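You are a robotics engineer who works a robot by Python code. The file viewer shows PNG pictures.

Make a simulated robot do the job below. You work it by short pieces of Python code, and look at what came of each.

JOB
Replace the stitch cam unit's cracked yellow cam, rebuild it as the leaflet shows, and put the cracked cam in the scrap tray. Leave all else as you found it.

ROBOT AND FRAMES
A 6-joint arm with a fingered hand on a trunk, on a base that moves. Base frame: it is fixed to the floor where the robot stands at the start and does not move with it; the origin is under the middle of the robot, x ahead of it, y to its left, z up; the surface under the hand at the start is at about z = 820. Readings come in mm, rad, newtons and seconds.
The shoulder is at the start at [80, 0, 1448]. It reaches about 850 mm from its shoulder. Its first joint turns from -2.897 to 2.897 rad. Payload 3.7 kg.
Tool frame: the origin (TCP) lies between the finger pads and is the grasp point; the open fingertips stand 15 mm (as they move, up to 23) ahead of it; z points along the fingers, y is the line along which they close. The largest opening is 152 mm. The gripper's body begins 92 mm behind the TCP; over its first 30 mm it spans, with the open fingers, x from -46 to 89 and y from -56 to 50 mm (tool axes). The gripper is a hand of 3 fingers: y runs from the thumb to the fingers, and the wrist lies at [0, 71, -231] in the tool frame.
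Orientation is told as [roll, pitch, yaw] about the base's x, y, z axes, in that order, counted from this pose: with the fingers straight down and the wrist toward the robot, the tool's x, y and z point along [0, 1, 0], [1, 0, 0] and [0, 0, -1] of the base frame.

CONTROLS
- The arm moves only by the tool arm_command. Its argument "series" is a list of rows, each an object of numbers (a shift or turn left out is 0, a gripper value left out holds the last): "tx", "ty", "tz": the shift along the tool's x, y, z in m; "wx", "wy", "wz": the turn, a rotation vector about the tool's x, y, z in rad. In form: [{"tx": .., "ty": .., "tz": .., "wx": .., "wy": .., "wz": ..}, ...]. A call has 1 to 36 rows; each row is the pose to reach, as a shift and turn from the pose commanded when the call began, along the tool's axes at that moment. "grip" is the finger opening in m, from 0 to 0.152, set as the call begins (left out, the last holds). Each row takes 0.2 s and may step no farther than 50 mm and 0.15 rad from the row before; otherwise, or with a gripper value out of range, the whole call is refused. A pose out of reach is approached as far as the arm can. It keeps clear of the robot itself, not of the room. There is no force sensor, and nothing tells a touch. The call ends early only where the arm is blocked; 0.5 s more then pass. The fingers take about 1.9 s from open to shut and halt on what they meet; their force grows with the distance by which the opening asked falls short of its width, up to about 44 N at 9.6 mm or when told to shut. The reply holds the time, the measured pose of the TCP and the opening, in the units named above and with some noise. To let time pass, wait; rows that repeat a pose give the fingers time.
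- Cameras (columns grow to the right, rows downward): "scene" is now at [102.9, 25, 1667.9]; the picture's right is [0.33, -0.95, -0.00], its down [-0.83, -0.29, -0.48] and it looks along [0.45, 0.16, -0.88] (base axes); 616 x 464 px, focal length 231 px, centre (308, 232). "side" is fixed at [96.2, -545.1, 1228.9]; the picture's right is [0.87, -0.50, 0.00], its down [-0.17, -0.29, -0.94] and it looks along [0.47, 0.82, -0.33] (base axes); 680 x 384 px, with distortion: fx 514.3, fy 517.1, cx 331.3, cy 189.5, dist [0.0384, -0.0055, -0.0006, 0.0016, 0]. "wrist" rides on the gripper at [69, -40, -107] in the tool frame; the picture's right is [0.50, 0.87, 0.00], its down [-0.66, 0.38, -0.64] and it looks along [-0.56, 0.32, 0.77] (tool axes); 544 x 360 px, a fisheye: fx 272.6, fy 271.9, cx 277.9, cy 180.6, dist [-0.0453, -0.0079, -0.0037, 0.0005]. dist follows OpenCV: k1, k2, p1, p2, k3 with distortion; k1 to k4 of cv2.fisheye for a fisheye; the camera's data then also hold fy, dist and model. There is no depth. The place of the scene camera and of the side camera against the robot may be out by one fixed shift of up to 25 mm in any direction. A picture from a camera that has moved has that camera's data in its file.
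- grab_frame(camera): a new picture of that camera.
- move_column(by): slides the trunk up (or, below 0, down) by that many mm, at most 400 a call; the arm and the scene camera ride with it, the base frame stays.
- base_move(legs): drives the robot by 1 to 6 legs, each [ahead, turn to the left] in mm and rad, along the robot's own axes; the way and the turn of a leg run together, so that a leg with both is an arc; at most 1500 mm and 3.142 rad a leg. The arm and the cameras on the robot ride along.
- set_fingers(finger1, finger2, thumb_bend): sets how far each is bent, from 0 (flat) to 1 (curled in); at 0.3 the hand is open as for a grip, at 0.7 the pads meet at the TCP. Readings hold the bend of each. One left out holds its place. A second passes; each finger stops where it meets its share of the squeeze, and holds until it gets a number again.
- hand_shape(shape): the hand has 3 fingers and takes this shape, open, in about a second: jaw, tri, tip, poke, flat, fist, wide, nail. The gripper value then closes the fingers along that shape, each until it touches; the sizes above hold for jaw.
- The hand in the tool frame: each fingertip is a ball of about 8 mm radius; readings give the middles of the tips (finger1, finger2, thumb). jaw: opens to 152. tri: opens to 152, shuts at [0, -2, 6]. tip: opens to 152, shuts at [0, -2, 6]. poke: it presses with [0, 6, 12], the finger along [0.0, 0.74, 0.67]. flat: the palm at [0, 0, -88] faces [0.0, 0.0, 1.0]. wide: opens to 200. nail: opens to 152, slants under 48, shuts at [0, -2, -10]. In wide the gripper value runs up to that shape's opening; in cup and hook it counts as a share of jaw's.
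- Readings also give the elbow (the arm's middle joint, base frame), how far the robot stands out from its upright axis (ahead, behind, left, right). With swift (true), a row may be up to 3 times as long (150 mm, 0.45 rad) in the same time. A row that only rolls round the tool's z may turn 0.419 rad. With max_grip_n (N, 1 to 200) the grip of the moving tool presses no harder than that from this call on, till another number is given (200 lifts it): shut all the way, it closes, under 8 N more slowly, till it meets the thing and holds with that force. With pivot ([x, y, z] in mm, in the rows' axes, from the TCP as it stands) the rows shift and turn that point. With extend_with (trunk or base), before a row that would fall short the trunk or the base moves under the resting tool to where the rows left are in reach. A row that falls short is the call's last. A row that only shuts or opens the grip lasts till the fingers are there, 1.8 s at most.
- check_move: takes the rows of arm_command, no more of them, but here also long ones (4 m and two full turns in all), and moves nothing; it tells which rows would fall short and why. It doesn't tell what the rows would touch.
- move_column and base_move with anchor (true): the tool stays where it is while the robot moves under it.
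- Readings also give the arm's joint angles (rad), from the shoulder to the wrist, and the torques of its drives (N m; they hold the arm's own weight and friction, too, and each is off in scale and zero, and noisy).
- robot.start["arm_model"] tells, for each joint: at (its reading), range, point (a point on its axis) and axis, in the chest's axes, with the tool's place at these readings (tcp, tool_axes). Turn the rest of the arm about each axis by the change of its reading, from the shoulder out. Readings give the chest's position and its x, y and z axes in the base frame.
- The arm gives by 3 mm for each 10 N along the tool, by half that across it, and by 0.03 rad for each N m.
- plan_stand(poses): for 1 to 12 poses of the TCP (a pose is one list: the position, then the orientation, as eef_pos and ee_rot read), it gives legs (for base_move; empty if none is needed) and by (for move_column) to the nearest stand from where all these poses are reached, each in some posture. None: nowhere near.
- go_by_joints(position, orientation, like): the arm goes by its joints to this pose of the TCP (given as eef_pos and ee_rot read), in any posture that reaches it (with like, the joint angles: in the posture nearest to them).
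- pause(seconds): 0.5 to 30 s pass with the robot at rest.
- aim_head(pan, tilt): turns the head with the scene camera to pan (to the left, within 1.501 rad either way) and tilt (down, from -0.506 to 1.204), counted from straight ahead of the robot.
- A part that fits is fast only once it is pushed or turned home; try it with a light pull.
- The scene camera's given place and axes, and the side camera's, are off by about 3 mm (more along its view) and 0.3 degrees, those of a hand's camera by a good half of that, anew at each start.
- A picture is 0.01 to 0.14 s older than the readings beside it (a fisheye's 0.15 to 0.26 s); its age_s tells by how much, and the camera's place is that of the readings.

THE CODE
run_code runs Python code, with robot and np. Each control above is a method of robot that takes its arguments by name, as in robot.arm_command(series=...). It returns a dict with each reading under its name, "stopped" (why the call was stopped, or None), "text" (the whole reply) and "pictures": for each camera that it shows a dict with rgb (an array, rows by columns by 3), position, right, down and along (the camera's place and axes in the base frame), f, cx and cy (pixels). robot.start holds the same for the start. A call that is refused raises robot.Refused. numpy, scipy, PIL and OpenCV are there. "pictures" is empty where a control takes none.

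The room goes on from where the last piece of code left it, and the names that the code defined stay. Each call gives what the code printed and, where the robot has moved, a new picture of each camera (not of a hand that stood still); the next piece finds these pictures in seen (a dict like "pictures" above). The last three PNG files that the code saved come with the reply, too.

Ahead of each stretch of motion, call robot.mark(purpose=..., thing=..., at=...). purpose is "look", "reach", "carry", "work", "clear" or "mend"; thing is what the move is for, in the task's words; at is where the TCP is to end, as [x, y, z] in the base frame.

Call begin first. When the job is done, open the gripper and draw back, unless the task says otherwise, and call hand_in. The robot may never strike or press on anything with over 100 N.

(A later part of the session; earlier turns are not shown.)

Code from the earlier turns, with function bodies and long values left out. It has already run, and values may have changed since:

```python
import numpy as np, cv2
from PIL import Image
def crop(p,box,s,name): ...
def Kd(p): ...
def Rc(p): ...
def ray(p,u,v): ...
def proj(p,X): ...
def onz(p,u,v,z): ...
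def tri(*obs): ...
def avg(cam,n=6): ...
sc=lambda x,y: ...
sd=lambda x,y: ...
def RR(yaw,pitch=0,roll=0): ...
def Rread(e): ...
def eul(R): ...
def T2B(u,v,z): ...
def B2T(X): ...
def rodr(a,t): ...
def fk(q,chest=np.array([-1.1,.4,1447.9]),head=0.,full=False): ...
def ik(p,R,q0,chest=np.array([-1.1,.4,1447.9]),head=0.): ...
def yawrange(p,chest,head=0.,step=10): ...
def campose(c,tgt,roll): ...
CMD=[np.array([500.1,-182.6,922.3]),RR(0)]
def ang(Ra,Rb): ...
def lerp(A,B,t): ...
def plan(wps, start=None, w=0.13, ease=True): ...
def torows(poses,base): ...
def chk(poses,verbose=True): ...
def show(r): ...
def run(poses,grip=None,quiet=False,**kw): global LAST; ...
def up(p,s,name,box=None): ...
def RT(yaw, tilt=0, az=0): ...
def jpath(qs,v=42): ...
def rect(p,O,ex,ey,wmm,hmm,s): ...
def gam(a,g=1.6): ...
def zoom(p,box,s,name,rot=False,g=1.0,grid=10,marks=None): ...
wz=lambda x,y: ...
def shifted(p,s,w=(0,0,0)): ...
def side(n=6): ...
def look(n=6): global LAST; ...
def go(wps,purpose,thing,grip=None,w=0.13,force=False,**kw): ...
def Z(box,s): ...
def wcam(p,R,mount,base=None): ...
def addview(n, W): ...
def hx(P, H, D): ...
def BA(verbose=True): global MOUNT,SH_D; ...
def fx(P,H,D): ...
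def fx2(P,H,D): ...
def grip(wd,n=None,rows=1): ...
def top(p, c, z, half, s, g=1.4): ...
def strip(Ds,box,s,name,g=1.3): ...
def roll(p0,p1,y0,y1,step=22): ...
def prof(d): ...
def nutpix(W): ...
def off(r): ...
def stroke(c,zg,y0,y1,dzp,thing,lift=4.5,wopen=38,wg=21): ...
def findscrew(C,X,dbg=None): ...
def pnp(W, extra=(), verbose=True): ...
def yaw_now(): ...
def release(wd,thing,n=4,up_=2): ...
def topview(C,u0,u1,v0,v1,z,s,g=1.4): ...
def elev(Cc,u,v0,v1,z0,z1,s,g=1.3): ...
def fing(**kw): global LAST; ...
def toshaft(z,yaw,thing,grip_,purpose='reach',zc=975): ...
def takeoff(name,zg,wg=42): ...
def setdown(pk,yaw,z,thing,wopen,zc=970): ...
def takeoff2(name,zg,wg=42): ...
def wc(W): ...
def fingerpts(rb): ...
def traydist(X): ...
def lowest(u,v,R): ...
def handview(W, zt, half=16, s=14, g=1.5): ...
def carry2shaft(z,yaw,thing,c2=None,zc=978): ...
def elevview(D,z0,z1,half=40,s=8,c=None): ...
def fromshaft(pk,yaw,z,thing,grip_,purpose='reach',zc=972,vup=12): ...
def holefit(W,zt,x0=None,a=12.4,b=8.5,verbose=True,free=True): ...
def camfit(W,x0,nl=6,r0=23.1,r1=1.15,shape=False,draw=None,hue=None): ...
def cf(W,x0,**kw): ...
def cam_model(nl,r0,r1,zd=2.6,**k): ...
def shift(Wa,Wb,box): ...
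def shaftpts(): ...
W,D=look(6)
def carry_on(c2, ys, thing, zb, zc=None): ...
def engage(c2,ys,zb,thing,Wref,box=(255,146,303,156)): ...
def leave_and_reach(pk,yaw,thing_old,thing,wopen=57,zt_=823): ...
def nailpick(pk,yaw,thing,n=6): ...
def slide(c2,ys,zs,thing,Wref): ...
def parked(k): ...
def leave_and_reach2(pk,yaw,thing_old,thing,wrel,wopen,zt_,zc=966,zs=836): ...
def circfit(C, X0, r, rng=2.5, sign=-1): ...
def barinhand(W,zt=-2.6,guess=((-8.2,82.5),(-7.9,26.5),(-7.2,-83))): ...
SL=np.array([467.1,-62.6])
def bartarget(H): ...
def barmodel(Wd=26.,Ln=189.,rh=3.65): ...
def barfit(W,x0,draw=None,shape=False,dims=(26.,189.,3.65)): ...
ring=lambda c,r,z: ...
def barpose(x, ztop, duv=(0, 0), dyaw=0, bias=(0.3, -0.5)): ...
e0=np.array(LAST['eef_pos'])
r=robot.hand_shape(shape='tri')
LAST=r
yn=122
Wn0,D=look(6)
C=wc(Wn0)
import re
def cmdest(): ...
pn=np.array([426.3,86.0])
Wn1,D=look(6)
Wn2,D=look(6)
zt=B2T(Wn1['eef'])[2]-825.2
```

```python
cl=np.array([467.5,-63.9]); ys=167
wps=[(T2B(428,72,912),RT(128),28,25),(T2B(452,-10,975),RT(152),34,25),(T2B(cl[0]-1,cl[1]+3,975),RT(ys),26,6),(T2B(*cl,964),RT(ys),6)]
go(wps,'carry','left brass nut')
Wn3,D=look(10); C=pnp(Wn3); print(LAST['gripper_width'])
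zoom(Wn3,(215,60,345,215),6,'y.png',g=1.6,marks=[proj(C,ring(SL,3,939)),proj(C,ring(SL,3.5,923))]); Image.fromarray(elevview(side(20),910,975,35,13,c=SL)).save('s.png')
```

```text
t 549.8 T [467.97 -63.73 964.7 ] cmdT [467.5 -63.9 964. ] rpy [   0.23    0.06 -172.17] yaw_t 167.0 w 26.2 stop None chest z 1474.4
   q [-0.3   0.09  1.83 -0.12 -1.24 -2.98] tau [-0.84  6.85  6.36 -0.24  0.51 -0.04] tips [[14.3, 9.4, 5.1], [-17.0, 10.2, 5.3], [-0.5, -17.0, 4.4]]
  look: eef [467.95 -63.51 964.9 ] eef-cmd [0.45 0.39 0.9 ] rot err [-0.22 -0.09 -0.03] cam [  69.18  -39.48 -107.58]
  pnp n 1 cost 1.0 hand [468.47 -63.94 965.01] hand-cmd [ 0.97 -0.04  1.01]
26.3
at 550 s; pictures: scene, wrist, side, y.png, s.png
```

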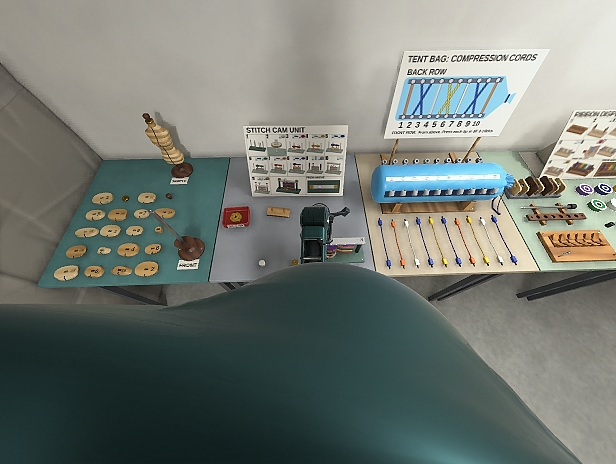

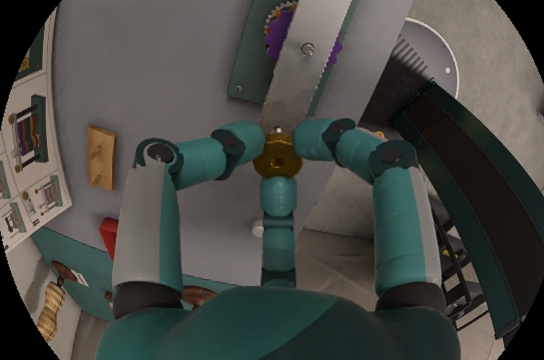

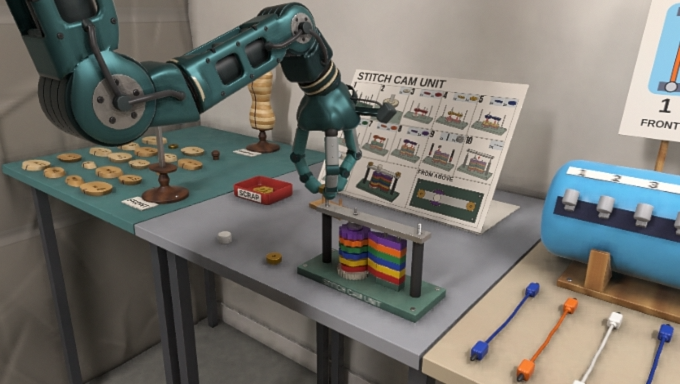

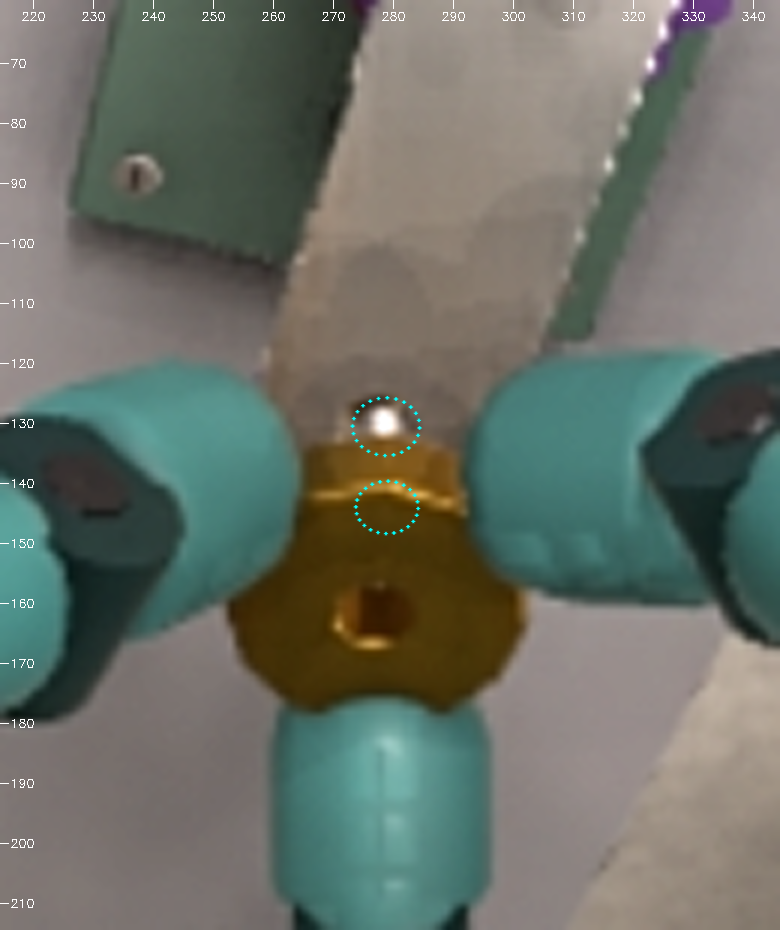

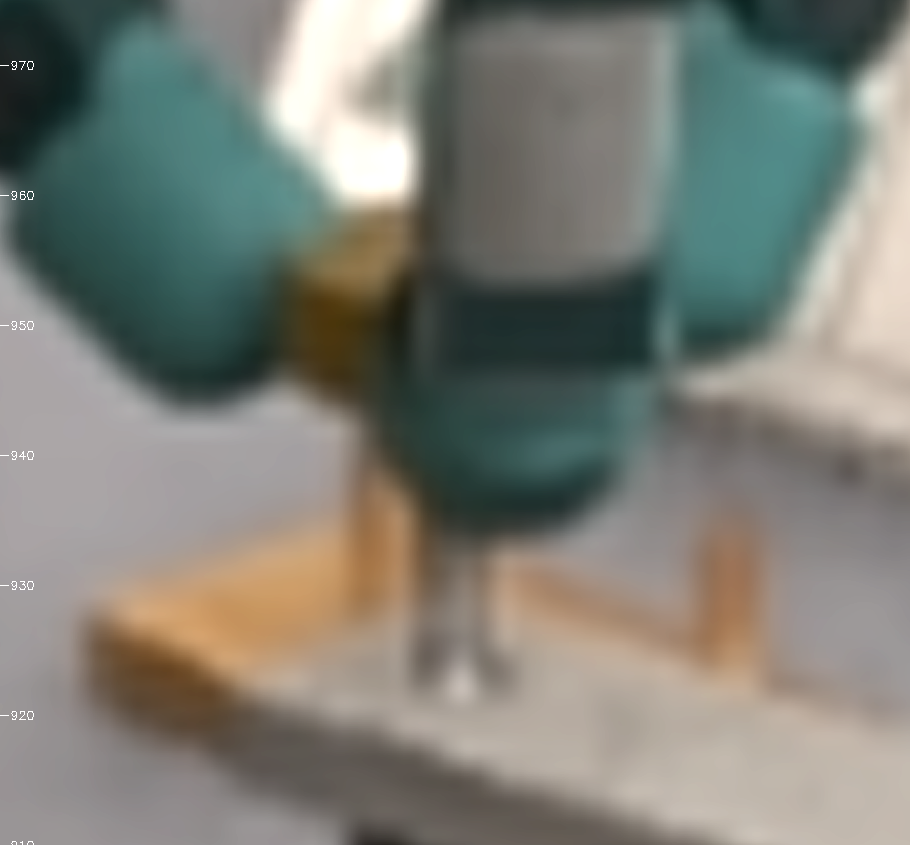

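```python
cl=np.array([467.3,-64.3])
robot.mark(purpose='carry',thing='left brass nut',at=T2B(*cl,957).tolist())
run([(T2B(*cl,z),RT(ys)) for z in (962.5,961,959.7,958.4,957)])
Wn4,D=look(10); print(LAST['gripper_width'],LAST['joint torques'],shift(Wn3,Wn4,(266,152,290,172)))
strip([Wn3,Wn4],(235,100,325,200),6,'y.png',g=1.7); Image.fromarray(elevview(side(20),910,975,35,10,c=SL)).save('s.png')
```

```text
t 551.8 T [467.21 -65.16 957.6 ] cmdT [467.3 -64.3 957. ] rpy [   0.23    0.06 -172.23] yaw_t 167.0 w 26.2 stop None chest z 1474.4
   q [-0.3   0.09  1.81 -0.12 -1.21 -2.98] tau [-0.52  7.21  6.77 -0.26  0.58  0.  ] tips [[14.3, 9.4, 5.1], [-16.0, 8.9, 3.7], [-0.5, -17.0, 4.4]]
  look: eef [467.21 -65.16 957.4 ] eef-cmd [-0.09 -0.86  0.4 ] rot err [-0.22 -0.09 -0.03] cam [  68.4   -40.39 -106.69]
26.2 [-0.46, 7.27, 0.57, 6.21, -0.17, 0.51, -0.02] [ 0.09 -0.1 ]
at 552 s; pictures: scene, wrist, side, y.png, s.png
```

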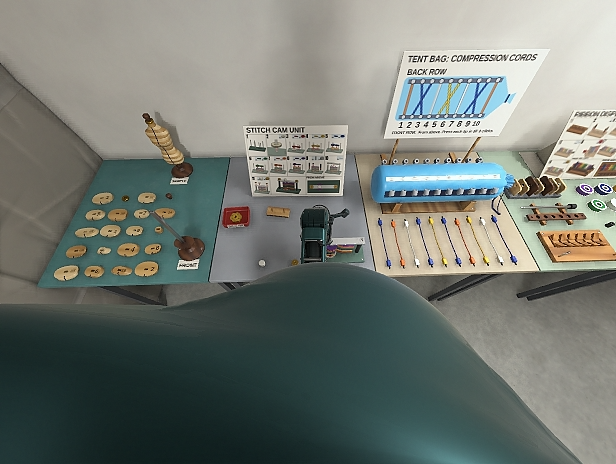

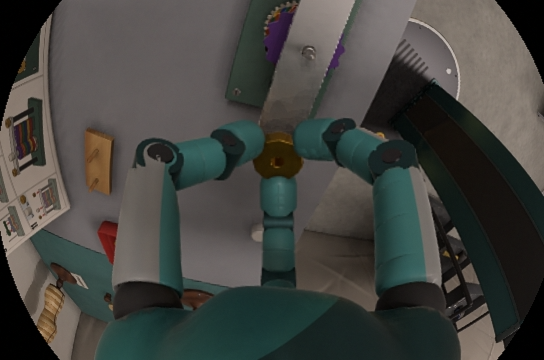

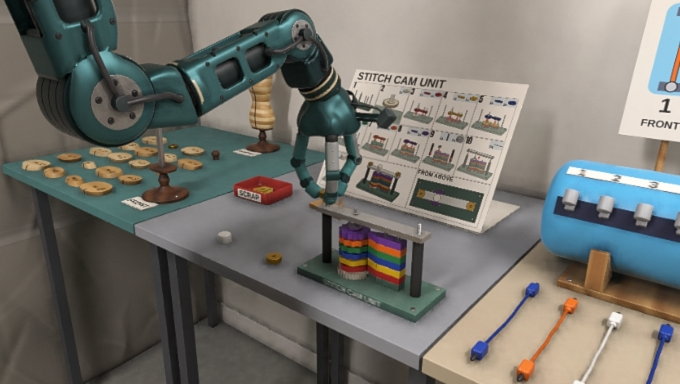

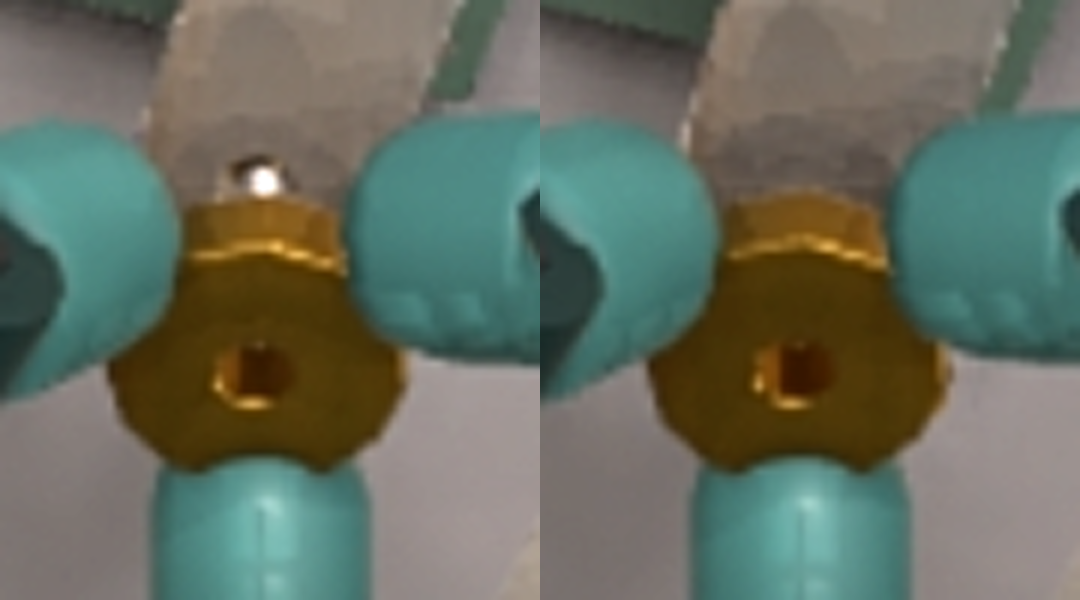

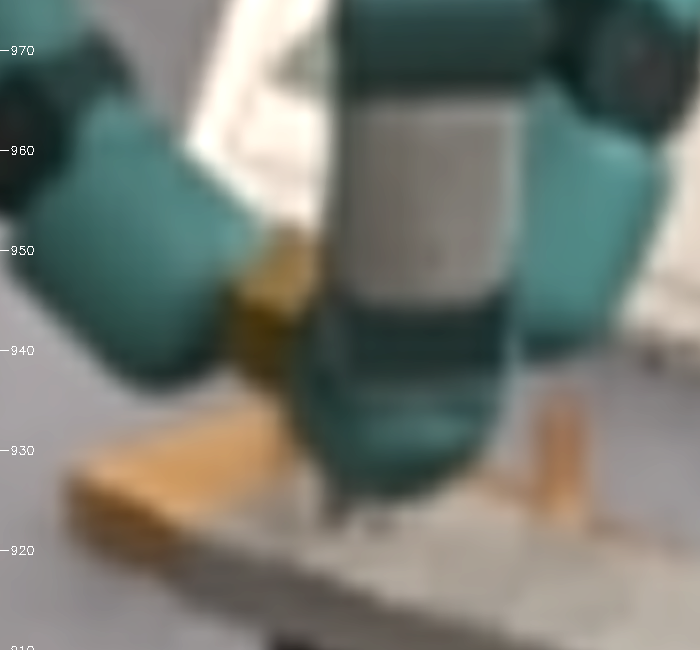

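```python
go([(T2B(*cl,947.8),RT(ys),2.5)],'carry','left brass nut')
Wn5,D=look(10); print(LAST['gripper_width'],LAST['joint torques'],shift(Wn4,Wn5,(266,152,290,172)))
strip([Wn4,Wn5],(235,100,325,200),6,'y.png',g=1.7); Image.fromarray(elevview(side(20),910,975,35,10,c=SL)).save('s.png')
```

```text
t 553.8 T [466.06 -64.82 949.6 ] cmdT [467.3 -64.3 947.8] rpy [   0.23    0.11 -172.17] yaw_t 167.0 w 26.2 stop None chest z 1474.5
   q [-0.3   0.08  1.78 -0.12 -1.18 -2.97] tau [-0.05  6.89  6.14 -0.29  0.41 -0.11] tips [[14.3, 9.4, 5.1], [-16.0, 8.9, 3.7], [-0.5, -17.0, 4.4]]
  look: eef [466.06 -64.82 949.6 ] eef-cmd [-1.24 -0.52  1.8 ] rot err [-0.21 -0.14 -0.03] cam [  67.3   -41.35 -106.95]
26.2 [0.08, 6.74, 0.12, 5.84, -0.27, 0.4, -0.12] [-0.18  0.14]
at 554 s; pictures: scene, wrist, side, y.png, s.png
```

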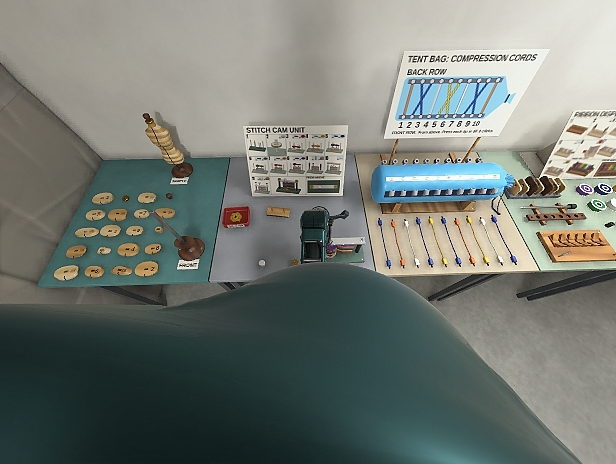

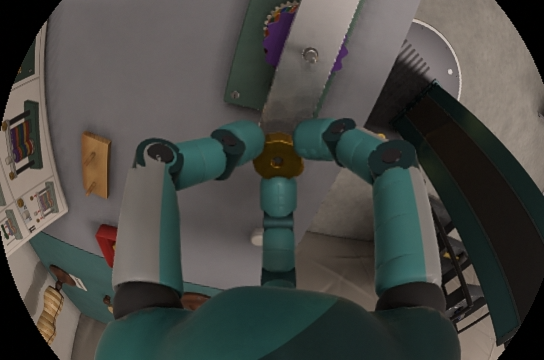

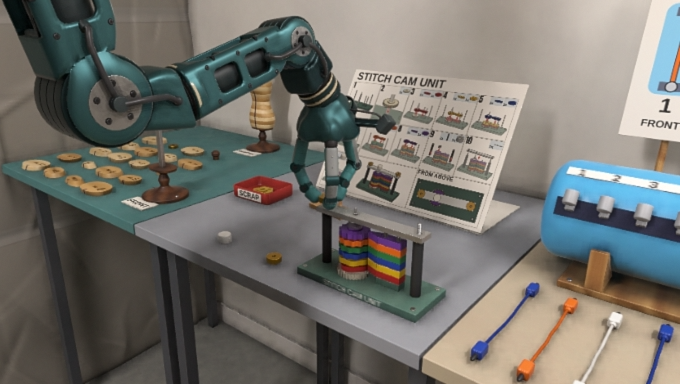

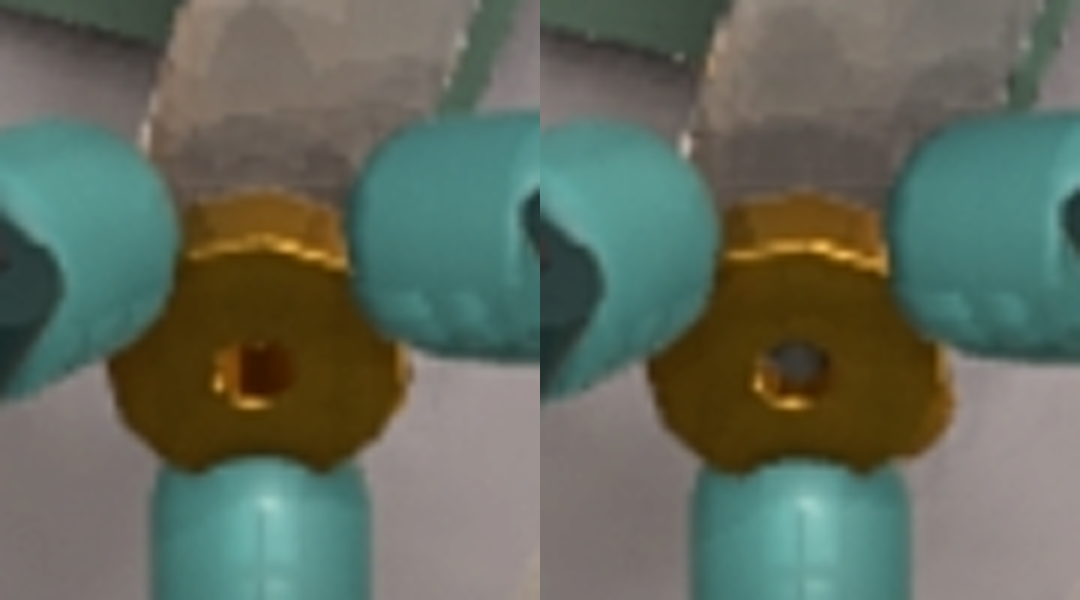

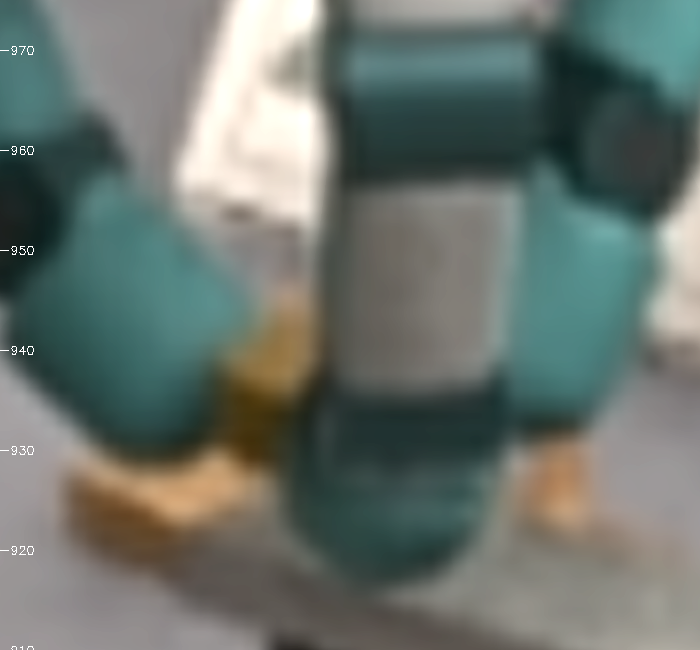

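```python
NL=np.array([467.0,-62.9])
def offs(o,y): a=np.radians(y-123); return np.array([o[0]*np.cos(a)-o[1]*np.sin(a),o[0]*np.sin(a)+o[1]*np.cos(a)])
o=np.array([1.0,1.5]); ysq=np.linspace(167,69,8)[1:]
robot.mark(purpose='work',thing='left brass nut',at=T2B(*(NL-offs(o,69)),947).tolist())
run([(T2B(*(NL-offs(o,y)),947.7-.1*(i+1)),RT(y)) for i,y in enumerate(ysq)])
Wn6,D=look(10); print(LAST['gripper_width'],LAST['joint torques'])
strip([Wn5,Wn6],(235,100,325,200),6,'y.png',g=1.7); Image.fromarray(elevview(side(20),910,975,35,10,c=SL)).save('s.png')
```

```text
t 556.2 T [465.08 -63.17 948.5 ] cmdT [465.2  -62.97 947.  ] rpy [-0.52  0.4  89.55] yaw_t 68.8 w 26.5 stop None chest z 1474.3
   q [-0.44  0.36  1.39 -0.7  -1.99 -1.33] tau [ 0.    8.49  5.17 -0.44 -0.12 -0.05] tips [[15.9, 9.4, 4.7], [-16.9, 9.5, 3.6], [-0.5, -17.0, 4.4]]
  look: eef [465.04 -63.26 948.5 ] eef-cmd [-0.16 -0.29  1.5 ] rot err [-0.23 -0.46 -0.07] cam [  69.36  -38.96 -106.9 ]
26.5 [-0.1, 8.53, 0.2, 4.36, -0.55, -0.2, -0.09]
at 557 s; pictures: scene, wrist, side, y.png, s.png
```

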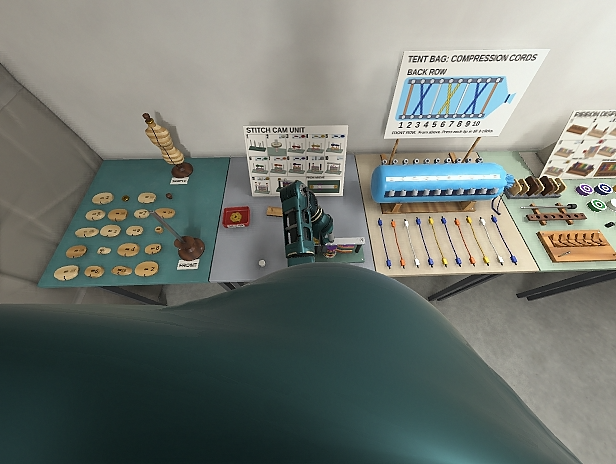

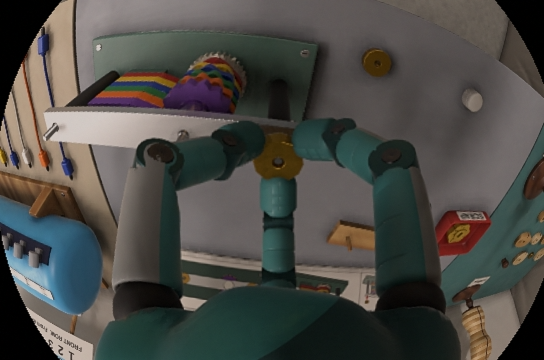

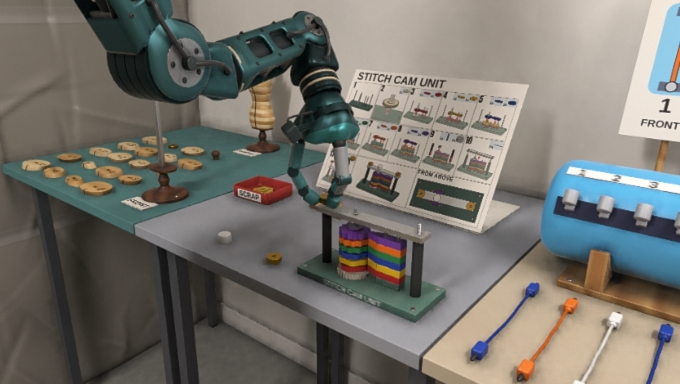

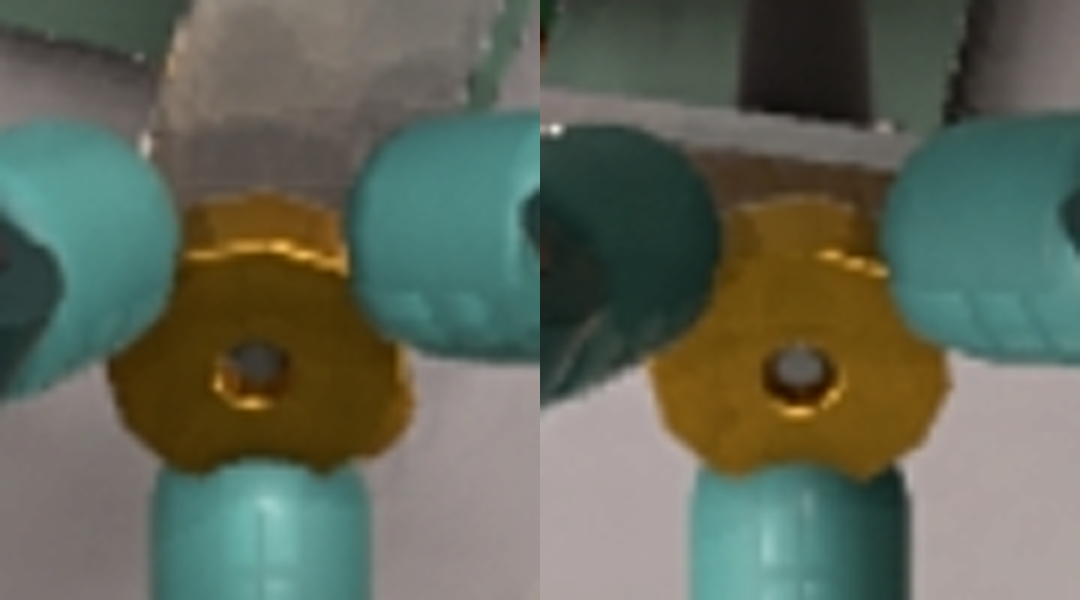

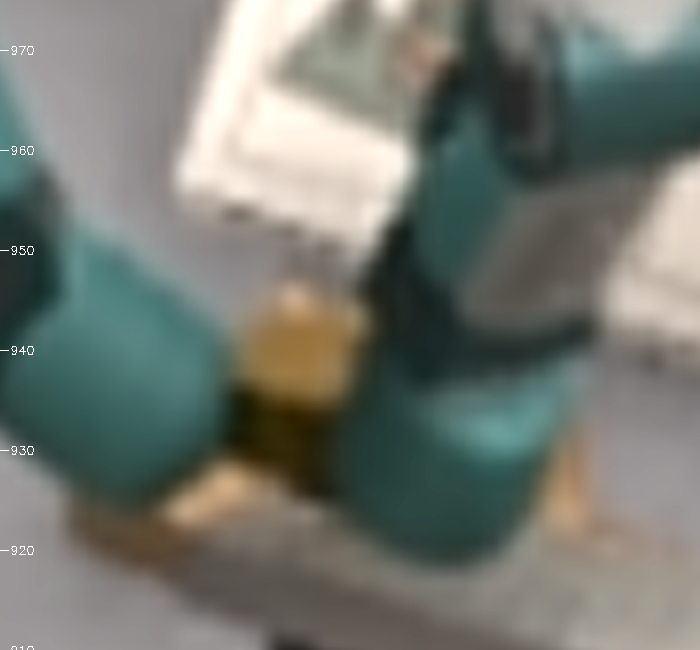

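```python
NL=np.array([467.0,-62.6]); nL=1; logL=[Wn6]
def strokes(c,n0,n,y0,y1,thing,log,wg=21):
    per=(y0-y1)/360*1.25
    for k in range(n0,n0+n):
        rise=max(0,5-per*k); zg=946.3+.5*rise
        r=stroke(c,zg,y0,y1,-per,thing,lift=max(0.5,949.8-zg),wopen=38,wg=wg)
        log.append(r['pictures']['wrist'])
        if off(r)>3.5: raise RuntimeError('pushed aside')
    return n0+n
nL=strokes(NL,nL,5,167,69,'left brass nut',logL)
W,D=look(8); strip(logL[:-1]+[W],(248,125,308,185),5,'y.png',g=1.7); Image.fromarray(elevview(side(20),910,975,35,10,c=SL)).save('s.png')
```

```text
t 562.7 T [465.37 -62.96 948.9 ] cmdT [467.   -62.6  948.29] rpy [ 0.17  0.06 89.9 ] yaw_t 69.1 w 25.7 stop None chest z 1473.7
   q [-0.44  0.36  1.38 -0.69 -1.99 -1.34] tau [-0.94 11.36  6.78 -0.47  0.31  0.22] tips [[15.4, 9.0, 5.3], [-16.2, 9.3, 4.9], [0.0, -17.6, 4.5]]
Traceback (most recent call last):
  File "code148", line 11, in <module>
    nL=strokes(NL,nL,5,167,69,'left brass nut',logL)
  File "code148", line 8, in strokes
    log.append(r['pictures']['wrist'])
               ~~~~~~~~~~~~~^^^^^^^^^
KeyError: 'wrist'
at 563 s; pictures: scene, wrist, side
```

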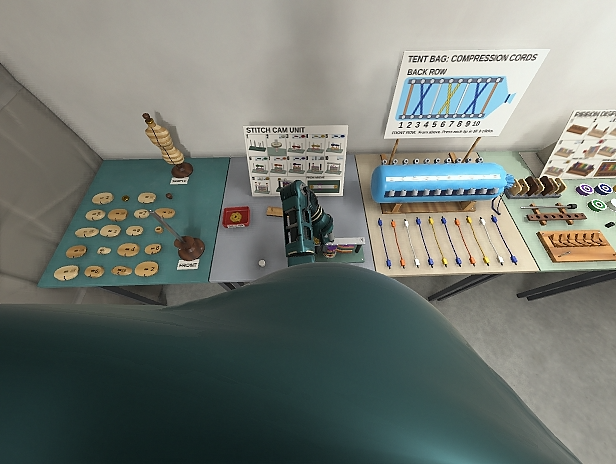

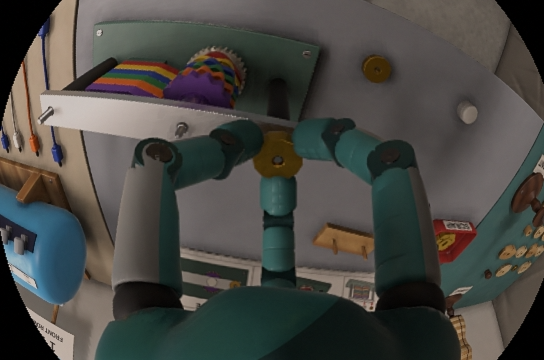

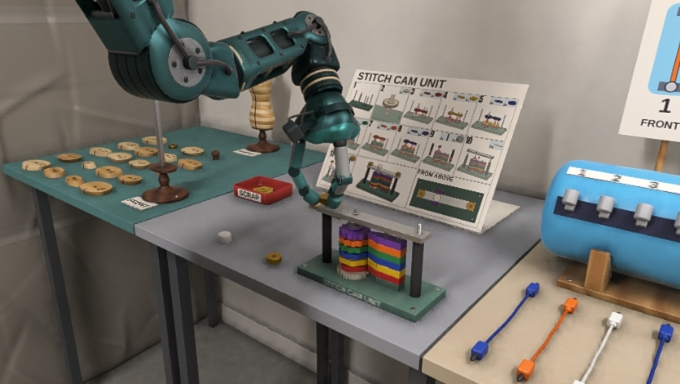

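```python
nL=2
def strokes(c,n0,n,y0,y1,thing,log,wg=21):
    per=(y0-y1)/360*1.25
    for k in range(n0,n0+n):
        rise=max(0,5-per*k); zg=946.3+.5*rise
        r=stroke(c,zg,y0,y1,-per,thing,lift=max(0.5,949.8-zg),wopen=38,wg=wg)
        log.append(robot.grab_frame(camera='wrist')['pictures']['wrist'])
        if off(r)>3.5: raise RuntimeError('pushed aside')
    return n0+n
logL.append(avg('wrist',3))
NL=np.array([466.8,-62.7])
nL=strokes(NL,nL,5,167,69,'left brass nut',logL)
W,D=look(8); strip(logL[:-1]+[W],(253,130,303,185),5,'y.png',g=1.7); Image.fromarray(elevview(side(20),910,975,35,10,c=SL)).save('s.png')
```

```text
t 568.6 T [467.03 -65.09 947.7 ] cmdT [466.8  -62.7  948.12] rpy [-0.06  0.11 89.44] yaw_t 68.6 w 25.4 stop None chest z 1473.7
   q [-0.44  0.37  1.38 -0.69 -1.99 -1.33] tau [-1.32  9.16  4.59 -0.15 -0.87 -0.37] tips [[16.5, 8.9, 5.1], [-13.9, 8.6, 3.9], [0.2, -18.4, 5.0]]
t 574.3 T [467.73 -62.68 948.  ] cmdT [466.8  -62.7  947.95] rpy [ 0.11  0.17 89.84] yaw_t 69.0 w 24.3 stop None chest z 1473.7
   q [-0.44  0.37  1.38 -0.69 -1.99 -1.34] tau [-0.47  9.53  5.86 -0.93 -0.63 -0.12] tips [[15.8, 9.1, 6.9], [-15.8, 8.9, 5.1], [-0.1, -17.7, 5.2]]
t 580.8 T [467.05 -61.35 948.3 ] cmdT [466.8  -62.7  947.78] rpy [ 0.    0.   89.84] yaw_t 69.0 w 25.0 stop None chest z 1473.7
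   q [-0.44  0.36  1.38 -0.69 -1.99 -1.33] tau [-0.7   9.4   5.12 -0.61 -0.16 -0.01] tips [[15.1, 9.1, 4.7], [-15.7, 8.8, 4.4], [-0.3, -17.5, 5.4]]
t 586.2 T [466.14 -63.47 947.5 ] cmdT [466.8  -62.7  947.61] rpy [-0.11  0.46 89.67] yaw_t 68.9 w 23.9 stop None chest z 1474.2
   q [-0.44  0.37  1.37 -0.69 -1.98 -1.33] tau [ 0.57 11.45  6.38 -1.01  0.23  0.3 ] tips [[15.8, 8.2, 4.9], [-16.7, 8.9, 4.8], [-0.1, -17.7, 4.9]]
t 592.0 T [466.9  -61.19 947.9 ] cmdT [466.8  -62.7  947.44] rpy [-0.23  0.29 89.73] yaw_t 68.9 w 25.6 stop None chest z 1473.9
   q [-0.44  0.36  1.38 -0.69 -1.98 -1.33] tau [ 0.89 12.23  6.31 -1.82 -0.18  0.23] tips [[14.9, 9.3, 4.9], [-15.3, 8.7, 4.3], [-0.3, -18.7, 6.3]]
  look: eef [466.87 -61.28 947.9 ] eef-cmd [0.07 1.42 0.46] rot err [-0.29 -0.11 -0.07] cam [  69.39  -41.26 -105.93]
at 592 s; pictures: scene, wrist, side, y.png, s.png
```

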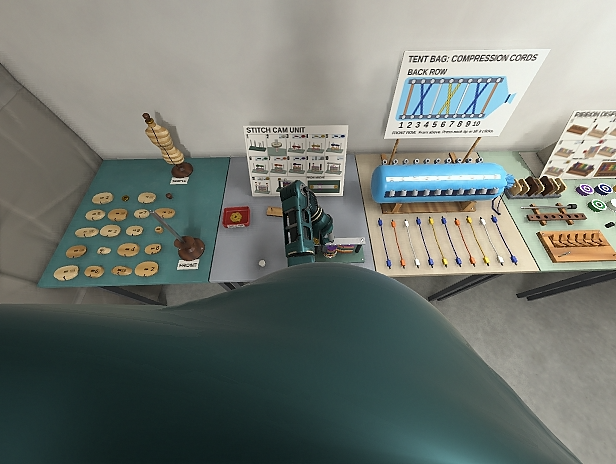

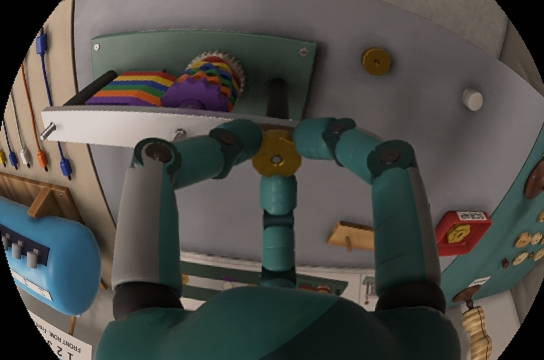

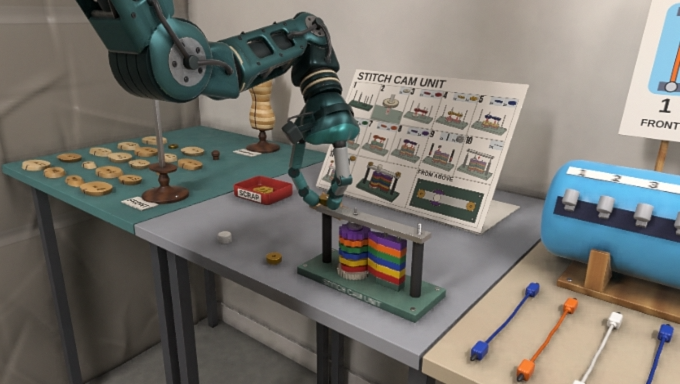

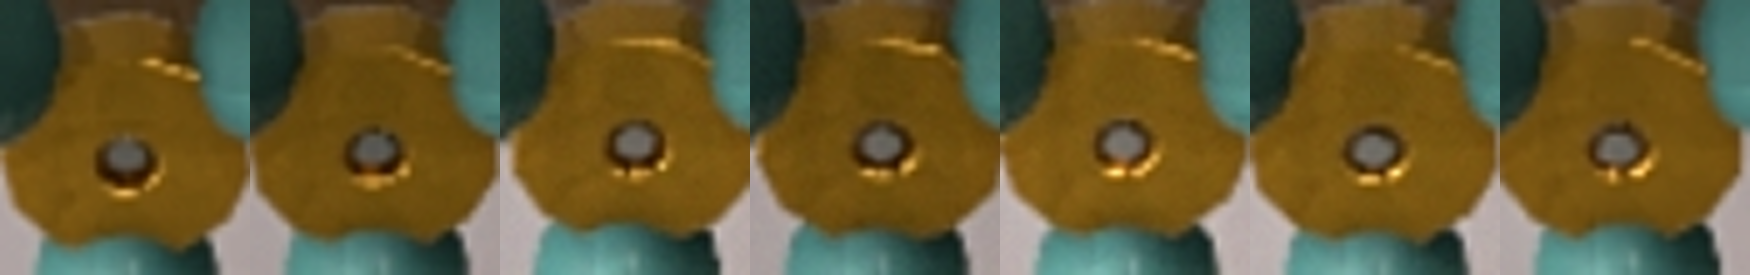

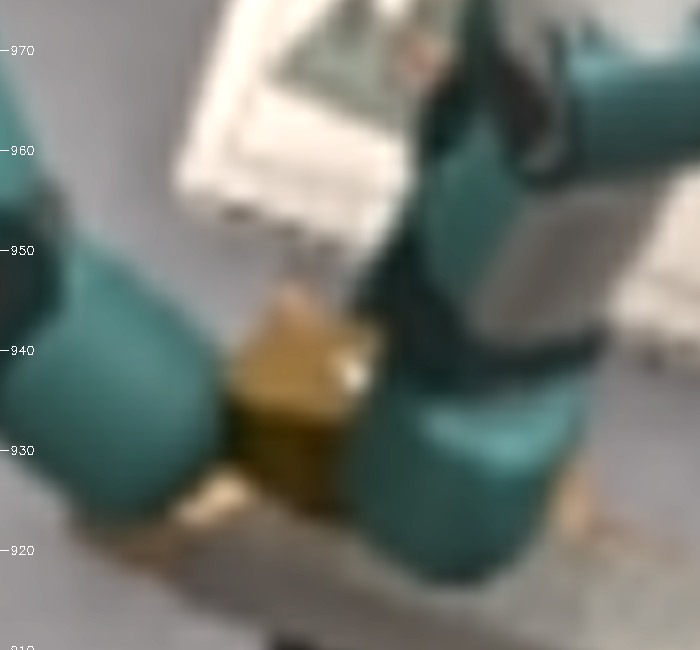

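```python
nL=strokes(NL,nL,6,167,69,'left brass nut',logL)
W,D=look(8); strip(logL[-7:-1]+[W],(253,130,303,185),5,'y.png',g=1.7); Image.fromarray(elevview(side(20),910,975,35,10,c=SL)).save('s.png')
```

```text
t 598.3 T [465.68 -63.29 947.2 ] cmdT [466.8  -62.7  947.27] rpy [ 0.17  0.11 89.84] yaw_t 69.0 w 23.9 stop None chest z 1474.9
   q [-0.44  0.36  1.38 -0.69 -1.98 -1.34] tau [ 0.62 10.99  5.91 -0.85  0.32  0.35] tips [[15.1, 9.2, 5.3], [-17.5, 9.4, 5.0], [0.4, -18.1, 5.5]]
t 605.4 T [467.26 -63.89 947.1 ] cmdT [466.8 -62.7 947.1] rpy [ 0.11  0.17 90.07] yaw_t 69.3 w 24.5 stop None chest z 1473.8
   q [-0.44  0.36  1.38 -0.69 -1.98 -1.34] tau [-1.68 13.1   6.37 -0.6  -0.25  0.  ] tips [[16.1, 9.5, 5.2], [-16.2, 9.6, 4.9], [0.1, -18.3, 4.8]]
t 612.5 T [467.74 -63.22 947.6 ] cmdT [466.8  -62.7  946.93] rpy [-0.29  0.52 89.44] yaw_t 68.6 w 26.3 stop None chest z 1474.5
   q [-0.44  0.36  1.38 -0.69 -1.99 -1.33] tau [-0.35 10.66  6.04 -1.02 -0.89 -0.31] tips [[15.7, 9.2, 4.5], [-15.7, 9.3, 4.1], [0.1, -18.5, 4.5]]
t 619.4 T [466.94 -64.2  948.4 ] cmdT [466.8  -62.7  946.76] rpy [-0.17  0.   89.55] yaw_t 68.8 w 25.1 stop None chest z 1475.0
   q [-0.44  0.36  1.38 -0.69 -1.98 -1.33] tau [ 0.88 11.27  6.33 -1.4  -0.26  0.13] tips [[15.0, 8.6, 5.4], [-15.8, 9.5, 4.8], [-0.5, -17.6, 5.0]]
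t 626.2 T [467.76 -62.58 946.7 ] cmdT [466.8  -62.7  946.59] rpy [-0.11  0.23 89.5 ] yaw_t 68.7 w 25.4 stop None chest z 1472.8
   q [-0.44  0.36  1.38 -0.69 -1.98 -1.33] tau [ 1.06 12.38  6.81 -1.42 -0.16  0.04] tips [[14.9, 9.1, 5.2], [-16.3, 9.6, 5.0], [0.1, -18.0, 5.3]]
t 632.5 T [466.33 -62.68 947.  ] cmdT [466.8  -62.7  946.42] rpy [-0.06  0.17 89.61] yaw_t 68.8 w 25.8 stop None chest z 1472.9
   q [-0.44  0.37  1.37 -0.69 -1.98 -1.33] tau [-0.09 11.68  6.19 -1.37  0.03  0.17] tips [[15.2, 9.1, 5.1], [-15.0, 8.7, 5.2], [0.3, -19.1, 5.0]]
  look: eef [466.24 -62.65 947.  ] eef-cmd [-0.56  0.05  0.58] rot err [-0.11  0.12 -0.25] cam [  68.01  -39.24 -106.59]
at 633 s; pictures: scene, wrist, side, y.png, s.png
```

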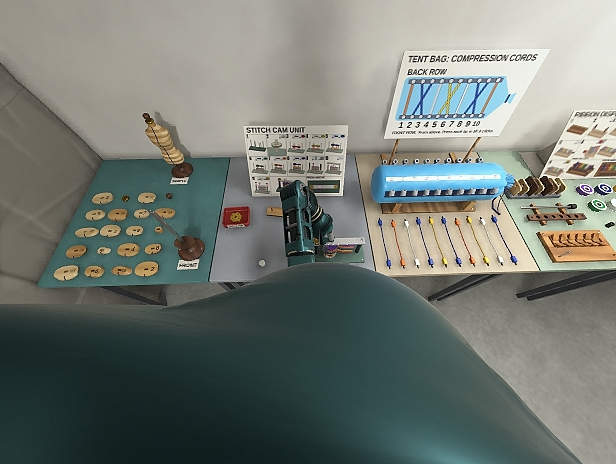

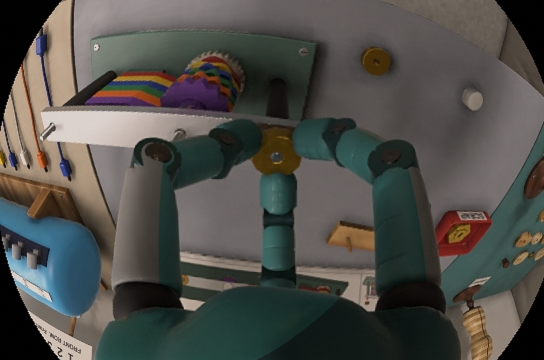

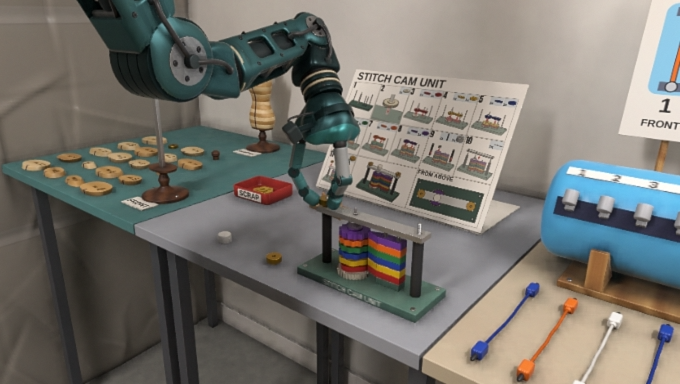

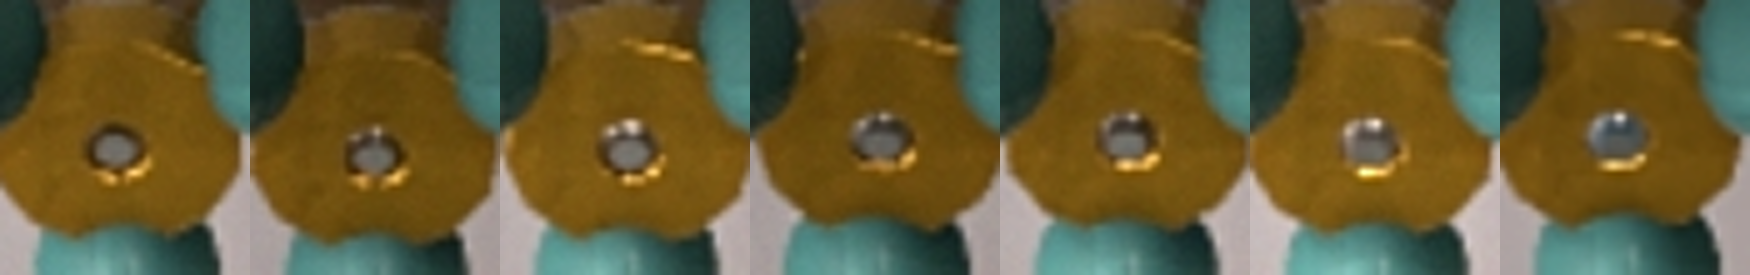

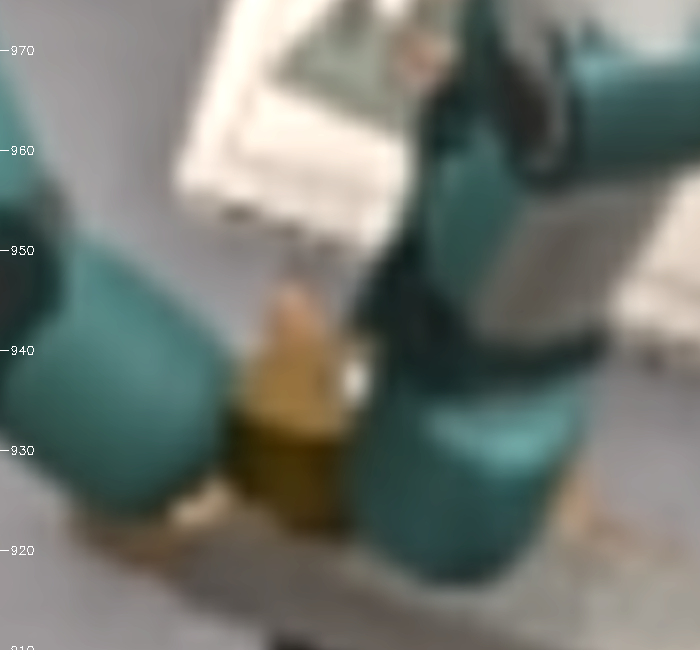

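```python
def stroke2(c,zg,y0,y1,dzp,thing,lift=3.5,wopen=38,wg=17,n=40):
    p=T2B(c[0],c[1],zg); ph=p+[0,0,lift]
    robot.mark(purpose='work',thing=thing,at=(p+[0,0,dzp]).tolist())
    y=yaw_now(); sg=np.sign(y0-y)
    pre=[(CMD[0].copy(),CMD[1].copy()),((CMD[0]+ph)/2,RT(y)),(ph,RT(y+7*sg))]
    r=run(pre+roll(ph,ph,y+7*sg,y0-7*sg,23)+[(p,RT(y0))],grip=wopen,quiet=True)
    if off(r)>3.5: show(r); raise RuntimeError('pushed aside on wind-back')
    r=run([(p,RT(y0))],grip=wg,max_grip_n=n,quiet=True)
    if off(r)>4: show(r); raise RuntimeError('pushed aside on grip')
    Wa=avg('wrist',2)
    r=run(roll(p+[0,0,dzp*.15],p+[0,0,dzp],y0,y1,17)); Wb,D=look(4); print('   tau',LAST['joint torques'])
    return Wa,Wb
def nutview(W,zt=10.5): return handview(W,zt,17,10,g=1.8)
a,b=stroke2(NL,946.6,167,69,-.3,'left brass nut'); nL+=1
ims=[nutview(a),nutview(b)]
a2,b2=stroke2(NL,946.5,167,69,-.2,'left brass nut'); nL+=1
Image.fromarray(np.hstack(ims+[nutview(a2),nutview(b2)])).save('y.png'); Image.fromarray(elevview(side(20),910,975,35,10,c=SL)).save('s.png')
```

```text
t 638.9 T [465.42 -63.41 946.5 ] cmdT [466.8 -62.7 946.3] rpy [-0.11 -0.17 89.9 ] yaw_t 69.1 w 27.0 stop None chest z 1474.8
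   q [-0.44  0.36  1.38 -0.69 -1.98 -1.33] tau [-1.06 12.46  6.59 -0.21  0.09  0.06] tips [[15.2, 7.8, 3.8], [-15.5, 9.4, 4.7], [-0.6, -16.1, 3.7]]
  look: eef [465.42 -63.41 946.5 ] eef-cmd [-1.38 -0.71  0.2 ] rot err [ 0.17 -0.    0.1 ] cam [  69.53  -39.61 -105.92]
   tau [-1.2, 12.49, 0.34, 7.02, -0.33, 0.08, 0.09]
t 645.3 T [466.02 -61.82 946.2 ] cmdT [466.8 -62.7 946.3] rpy [-0.06  0.34 89.9 ] yaw_t 69.1 w 25.3 stop None chest z 1474.4
   q [-0.44  0.36  1.37 -0.69 -1.98 -1.33] tau [-0.74 12.07  6.75 -0.66  0.1   0.13] tips [[14.5, 8.4, 4.0], [-16.2, 9.0, 5.6], [0.3, -18.2, 4.4]]
  look: eef [466.02 -61.82 946.2 ] eef-cmd [-0.78  0.88 -0.1 ] rot err [-0.11  0.23  0.04] cam [  69.02  -40.81 -107.44]
   tau [-0.75, 12.22, 0.61, 6.55, -0.72, 0.24, 0.16]
at 646 s; pictures: scene, wrist, side, y.png, s.png
```

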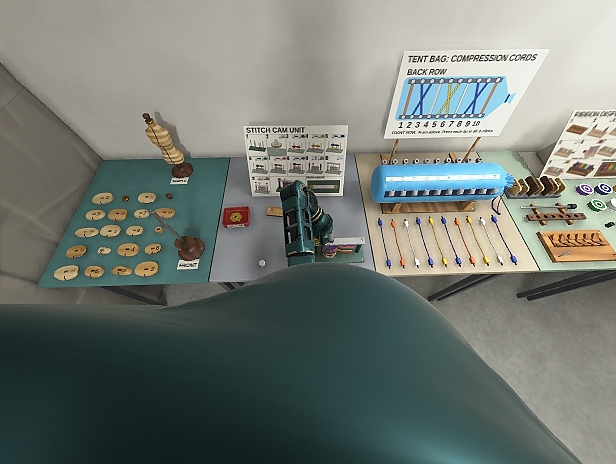

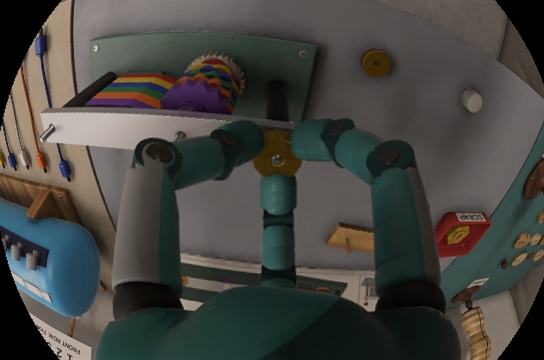

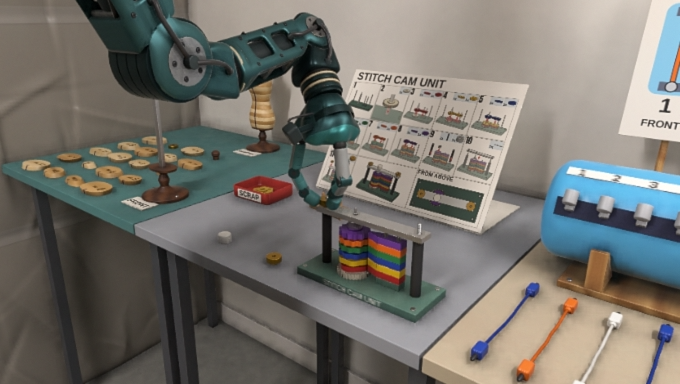

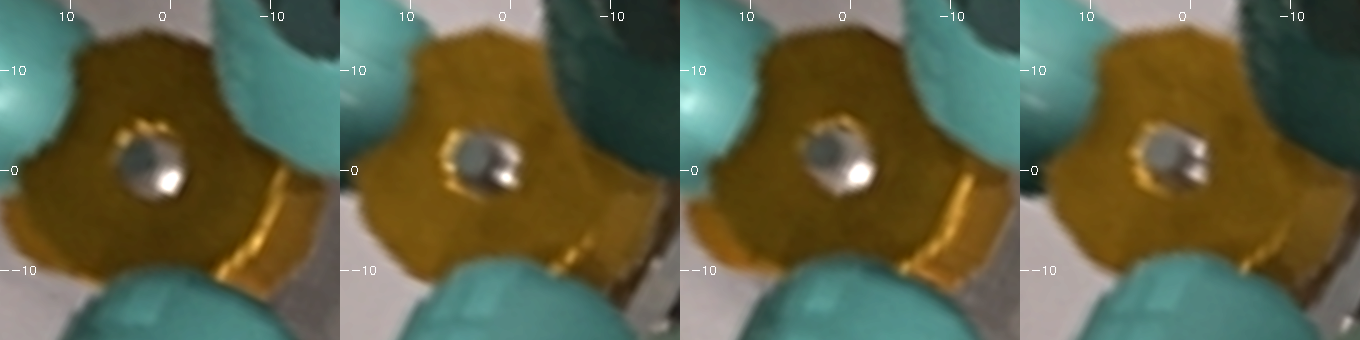

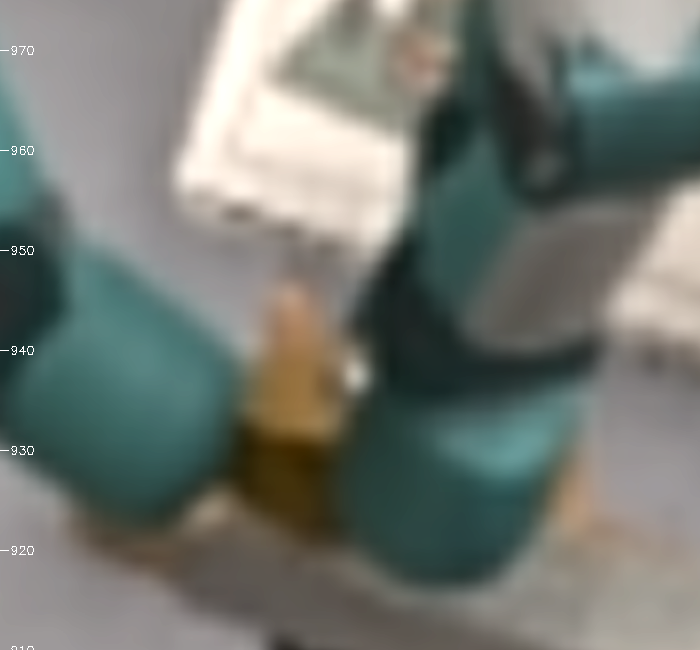

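```python
L=[]
for i in range(1,43):
    w=globals()['W%d'%i]
    if isinstance(w,dict) and 'eef' in w:
        t=B2T(w['eef']); R=w.get('R'); 
        if abs(t[0]-467)<6 and t[2]<965 and (abs(t[1]+62)<6 or abs(t[1]+229)<6):
            L.append(i); print(i,np.round(t,1),w.get('width'))
ims=[nutview(globals()['W%d'%i],B2T(globals()['W%d'%i]['eef'])[2]-936) for i in L]
for im,i in zip(ims,L): cv2.putText(im,str(i),(250,320),0,1,(255,255,255),2)
ims+=[nutview(b2)]
while len(ims)%5: ims.append(ims[0]*0)
Image.fromarray(np.vstack([np.hstack(ims[i:i+5]) for i in range(0,len(ims),5)])).save('y.png')
```

```text
3 [ 468.  -230.9  943.8] 21.0
4 [ 467.5 -231.8  944.8] 20.8
6 [ 467.8 -230.6  947.8] 44.1
7 [ 467.7 -230.7  946.9] 21.6
8 [ 470.8 -228.9  947. ] 21.7
11 [ 466.2 -229.7  944.1] 28.7
12 [ 468.3 -231.   946.1] 28.4
13 [ 467.5 -230.9  948.9] 39.3
14 [ 467.3 -230.5  954.7] 41.7
23 [465.5 -62.8 958. ] 39.8
24 [465.8 -61.4 946.6] 23.1
at 646 s; pictures: y.png
```

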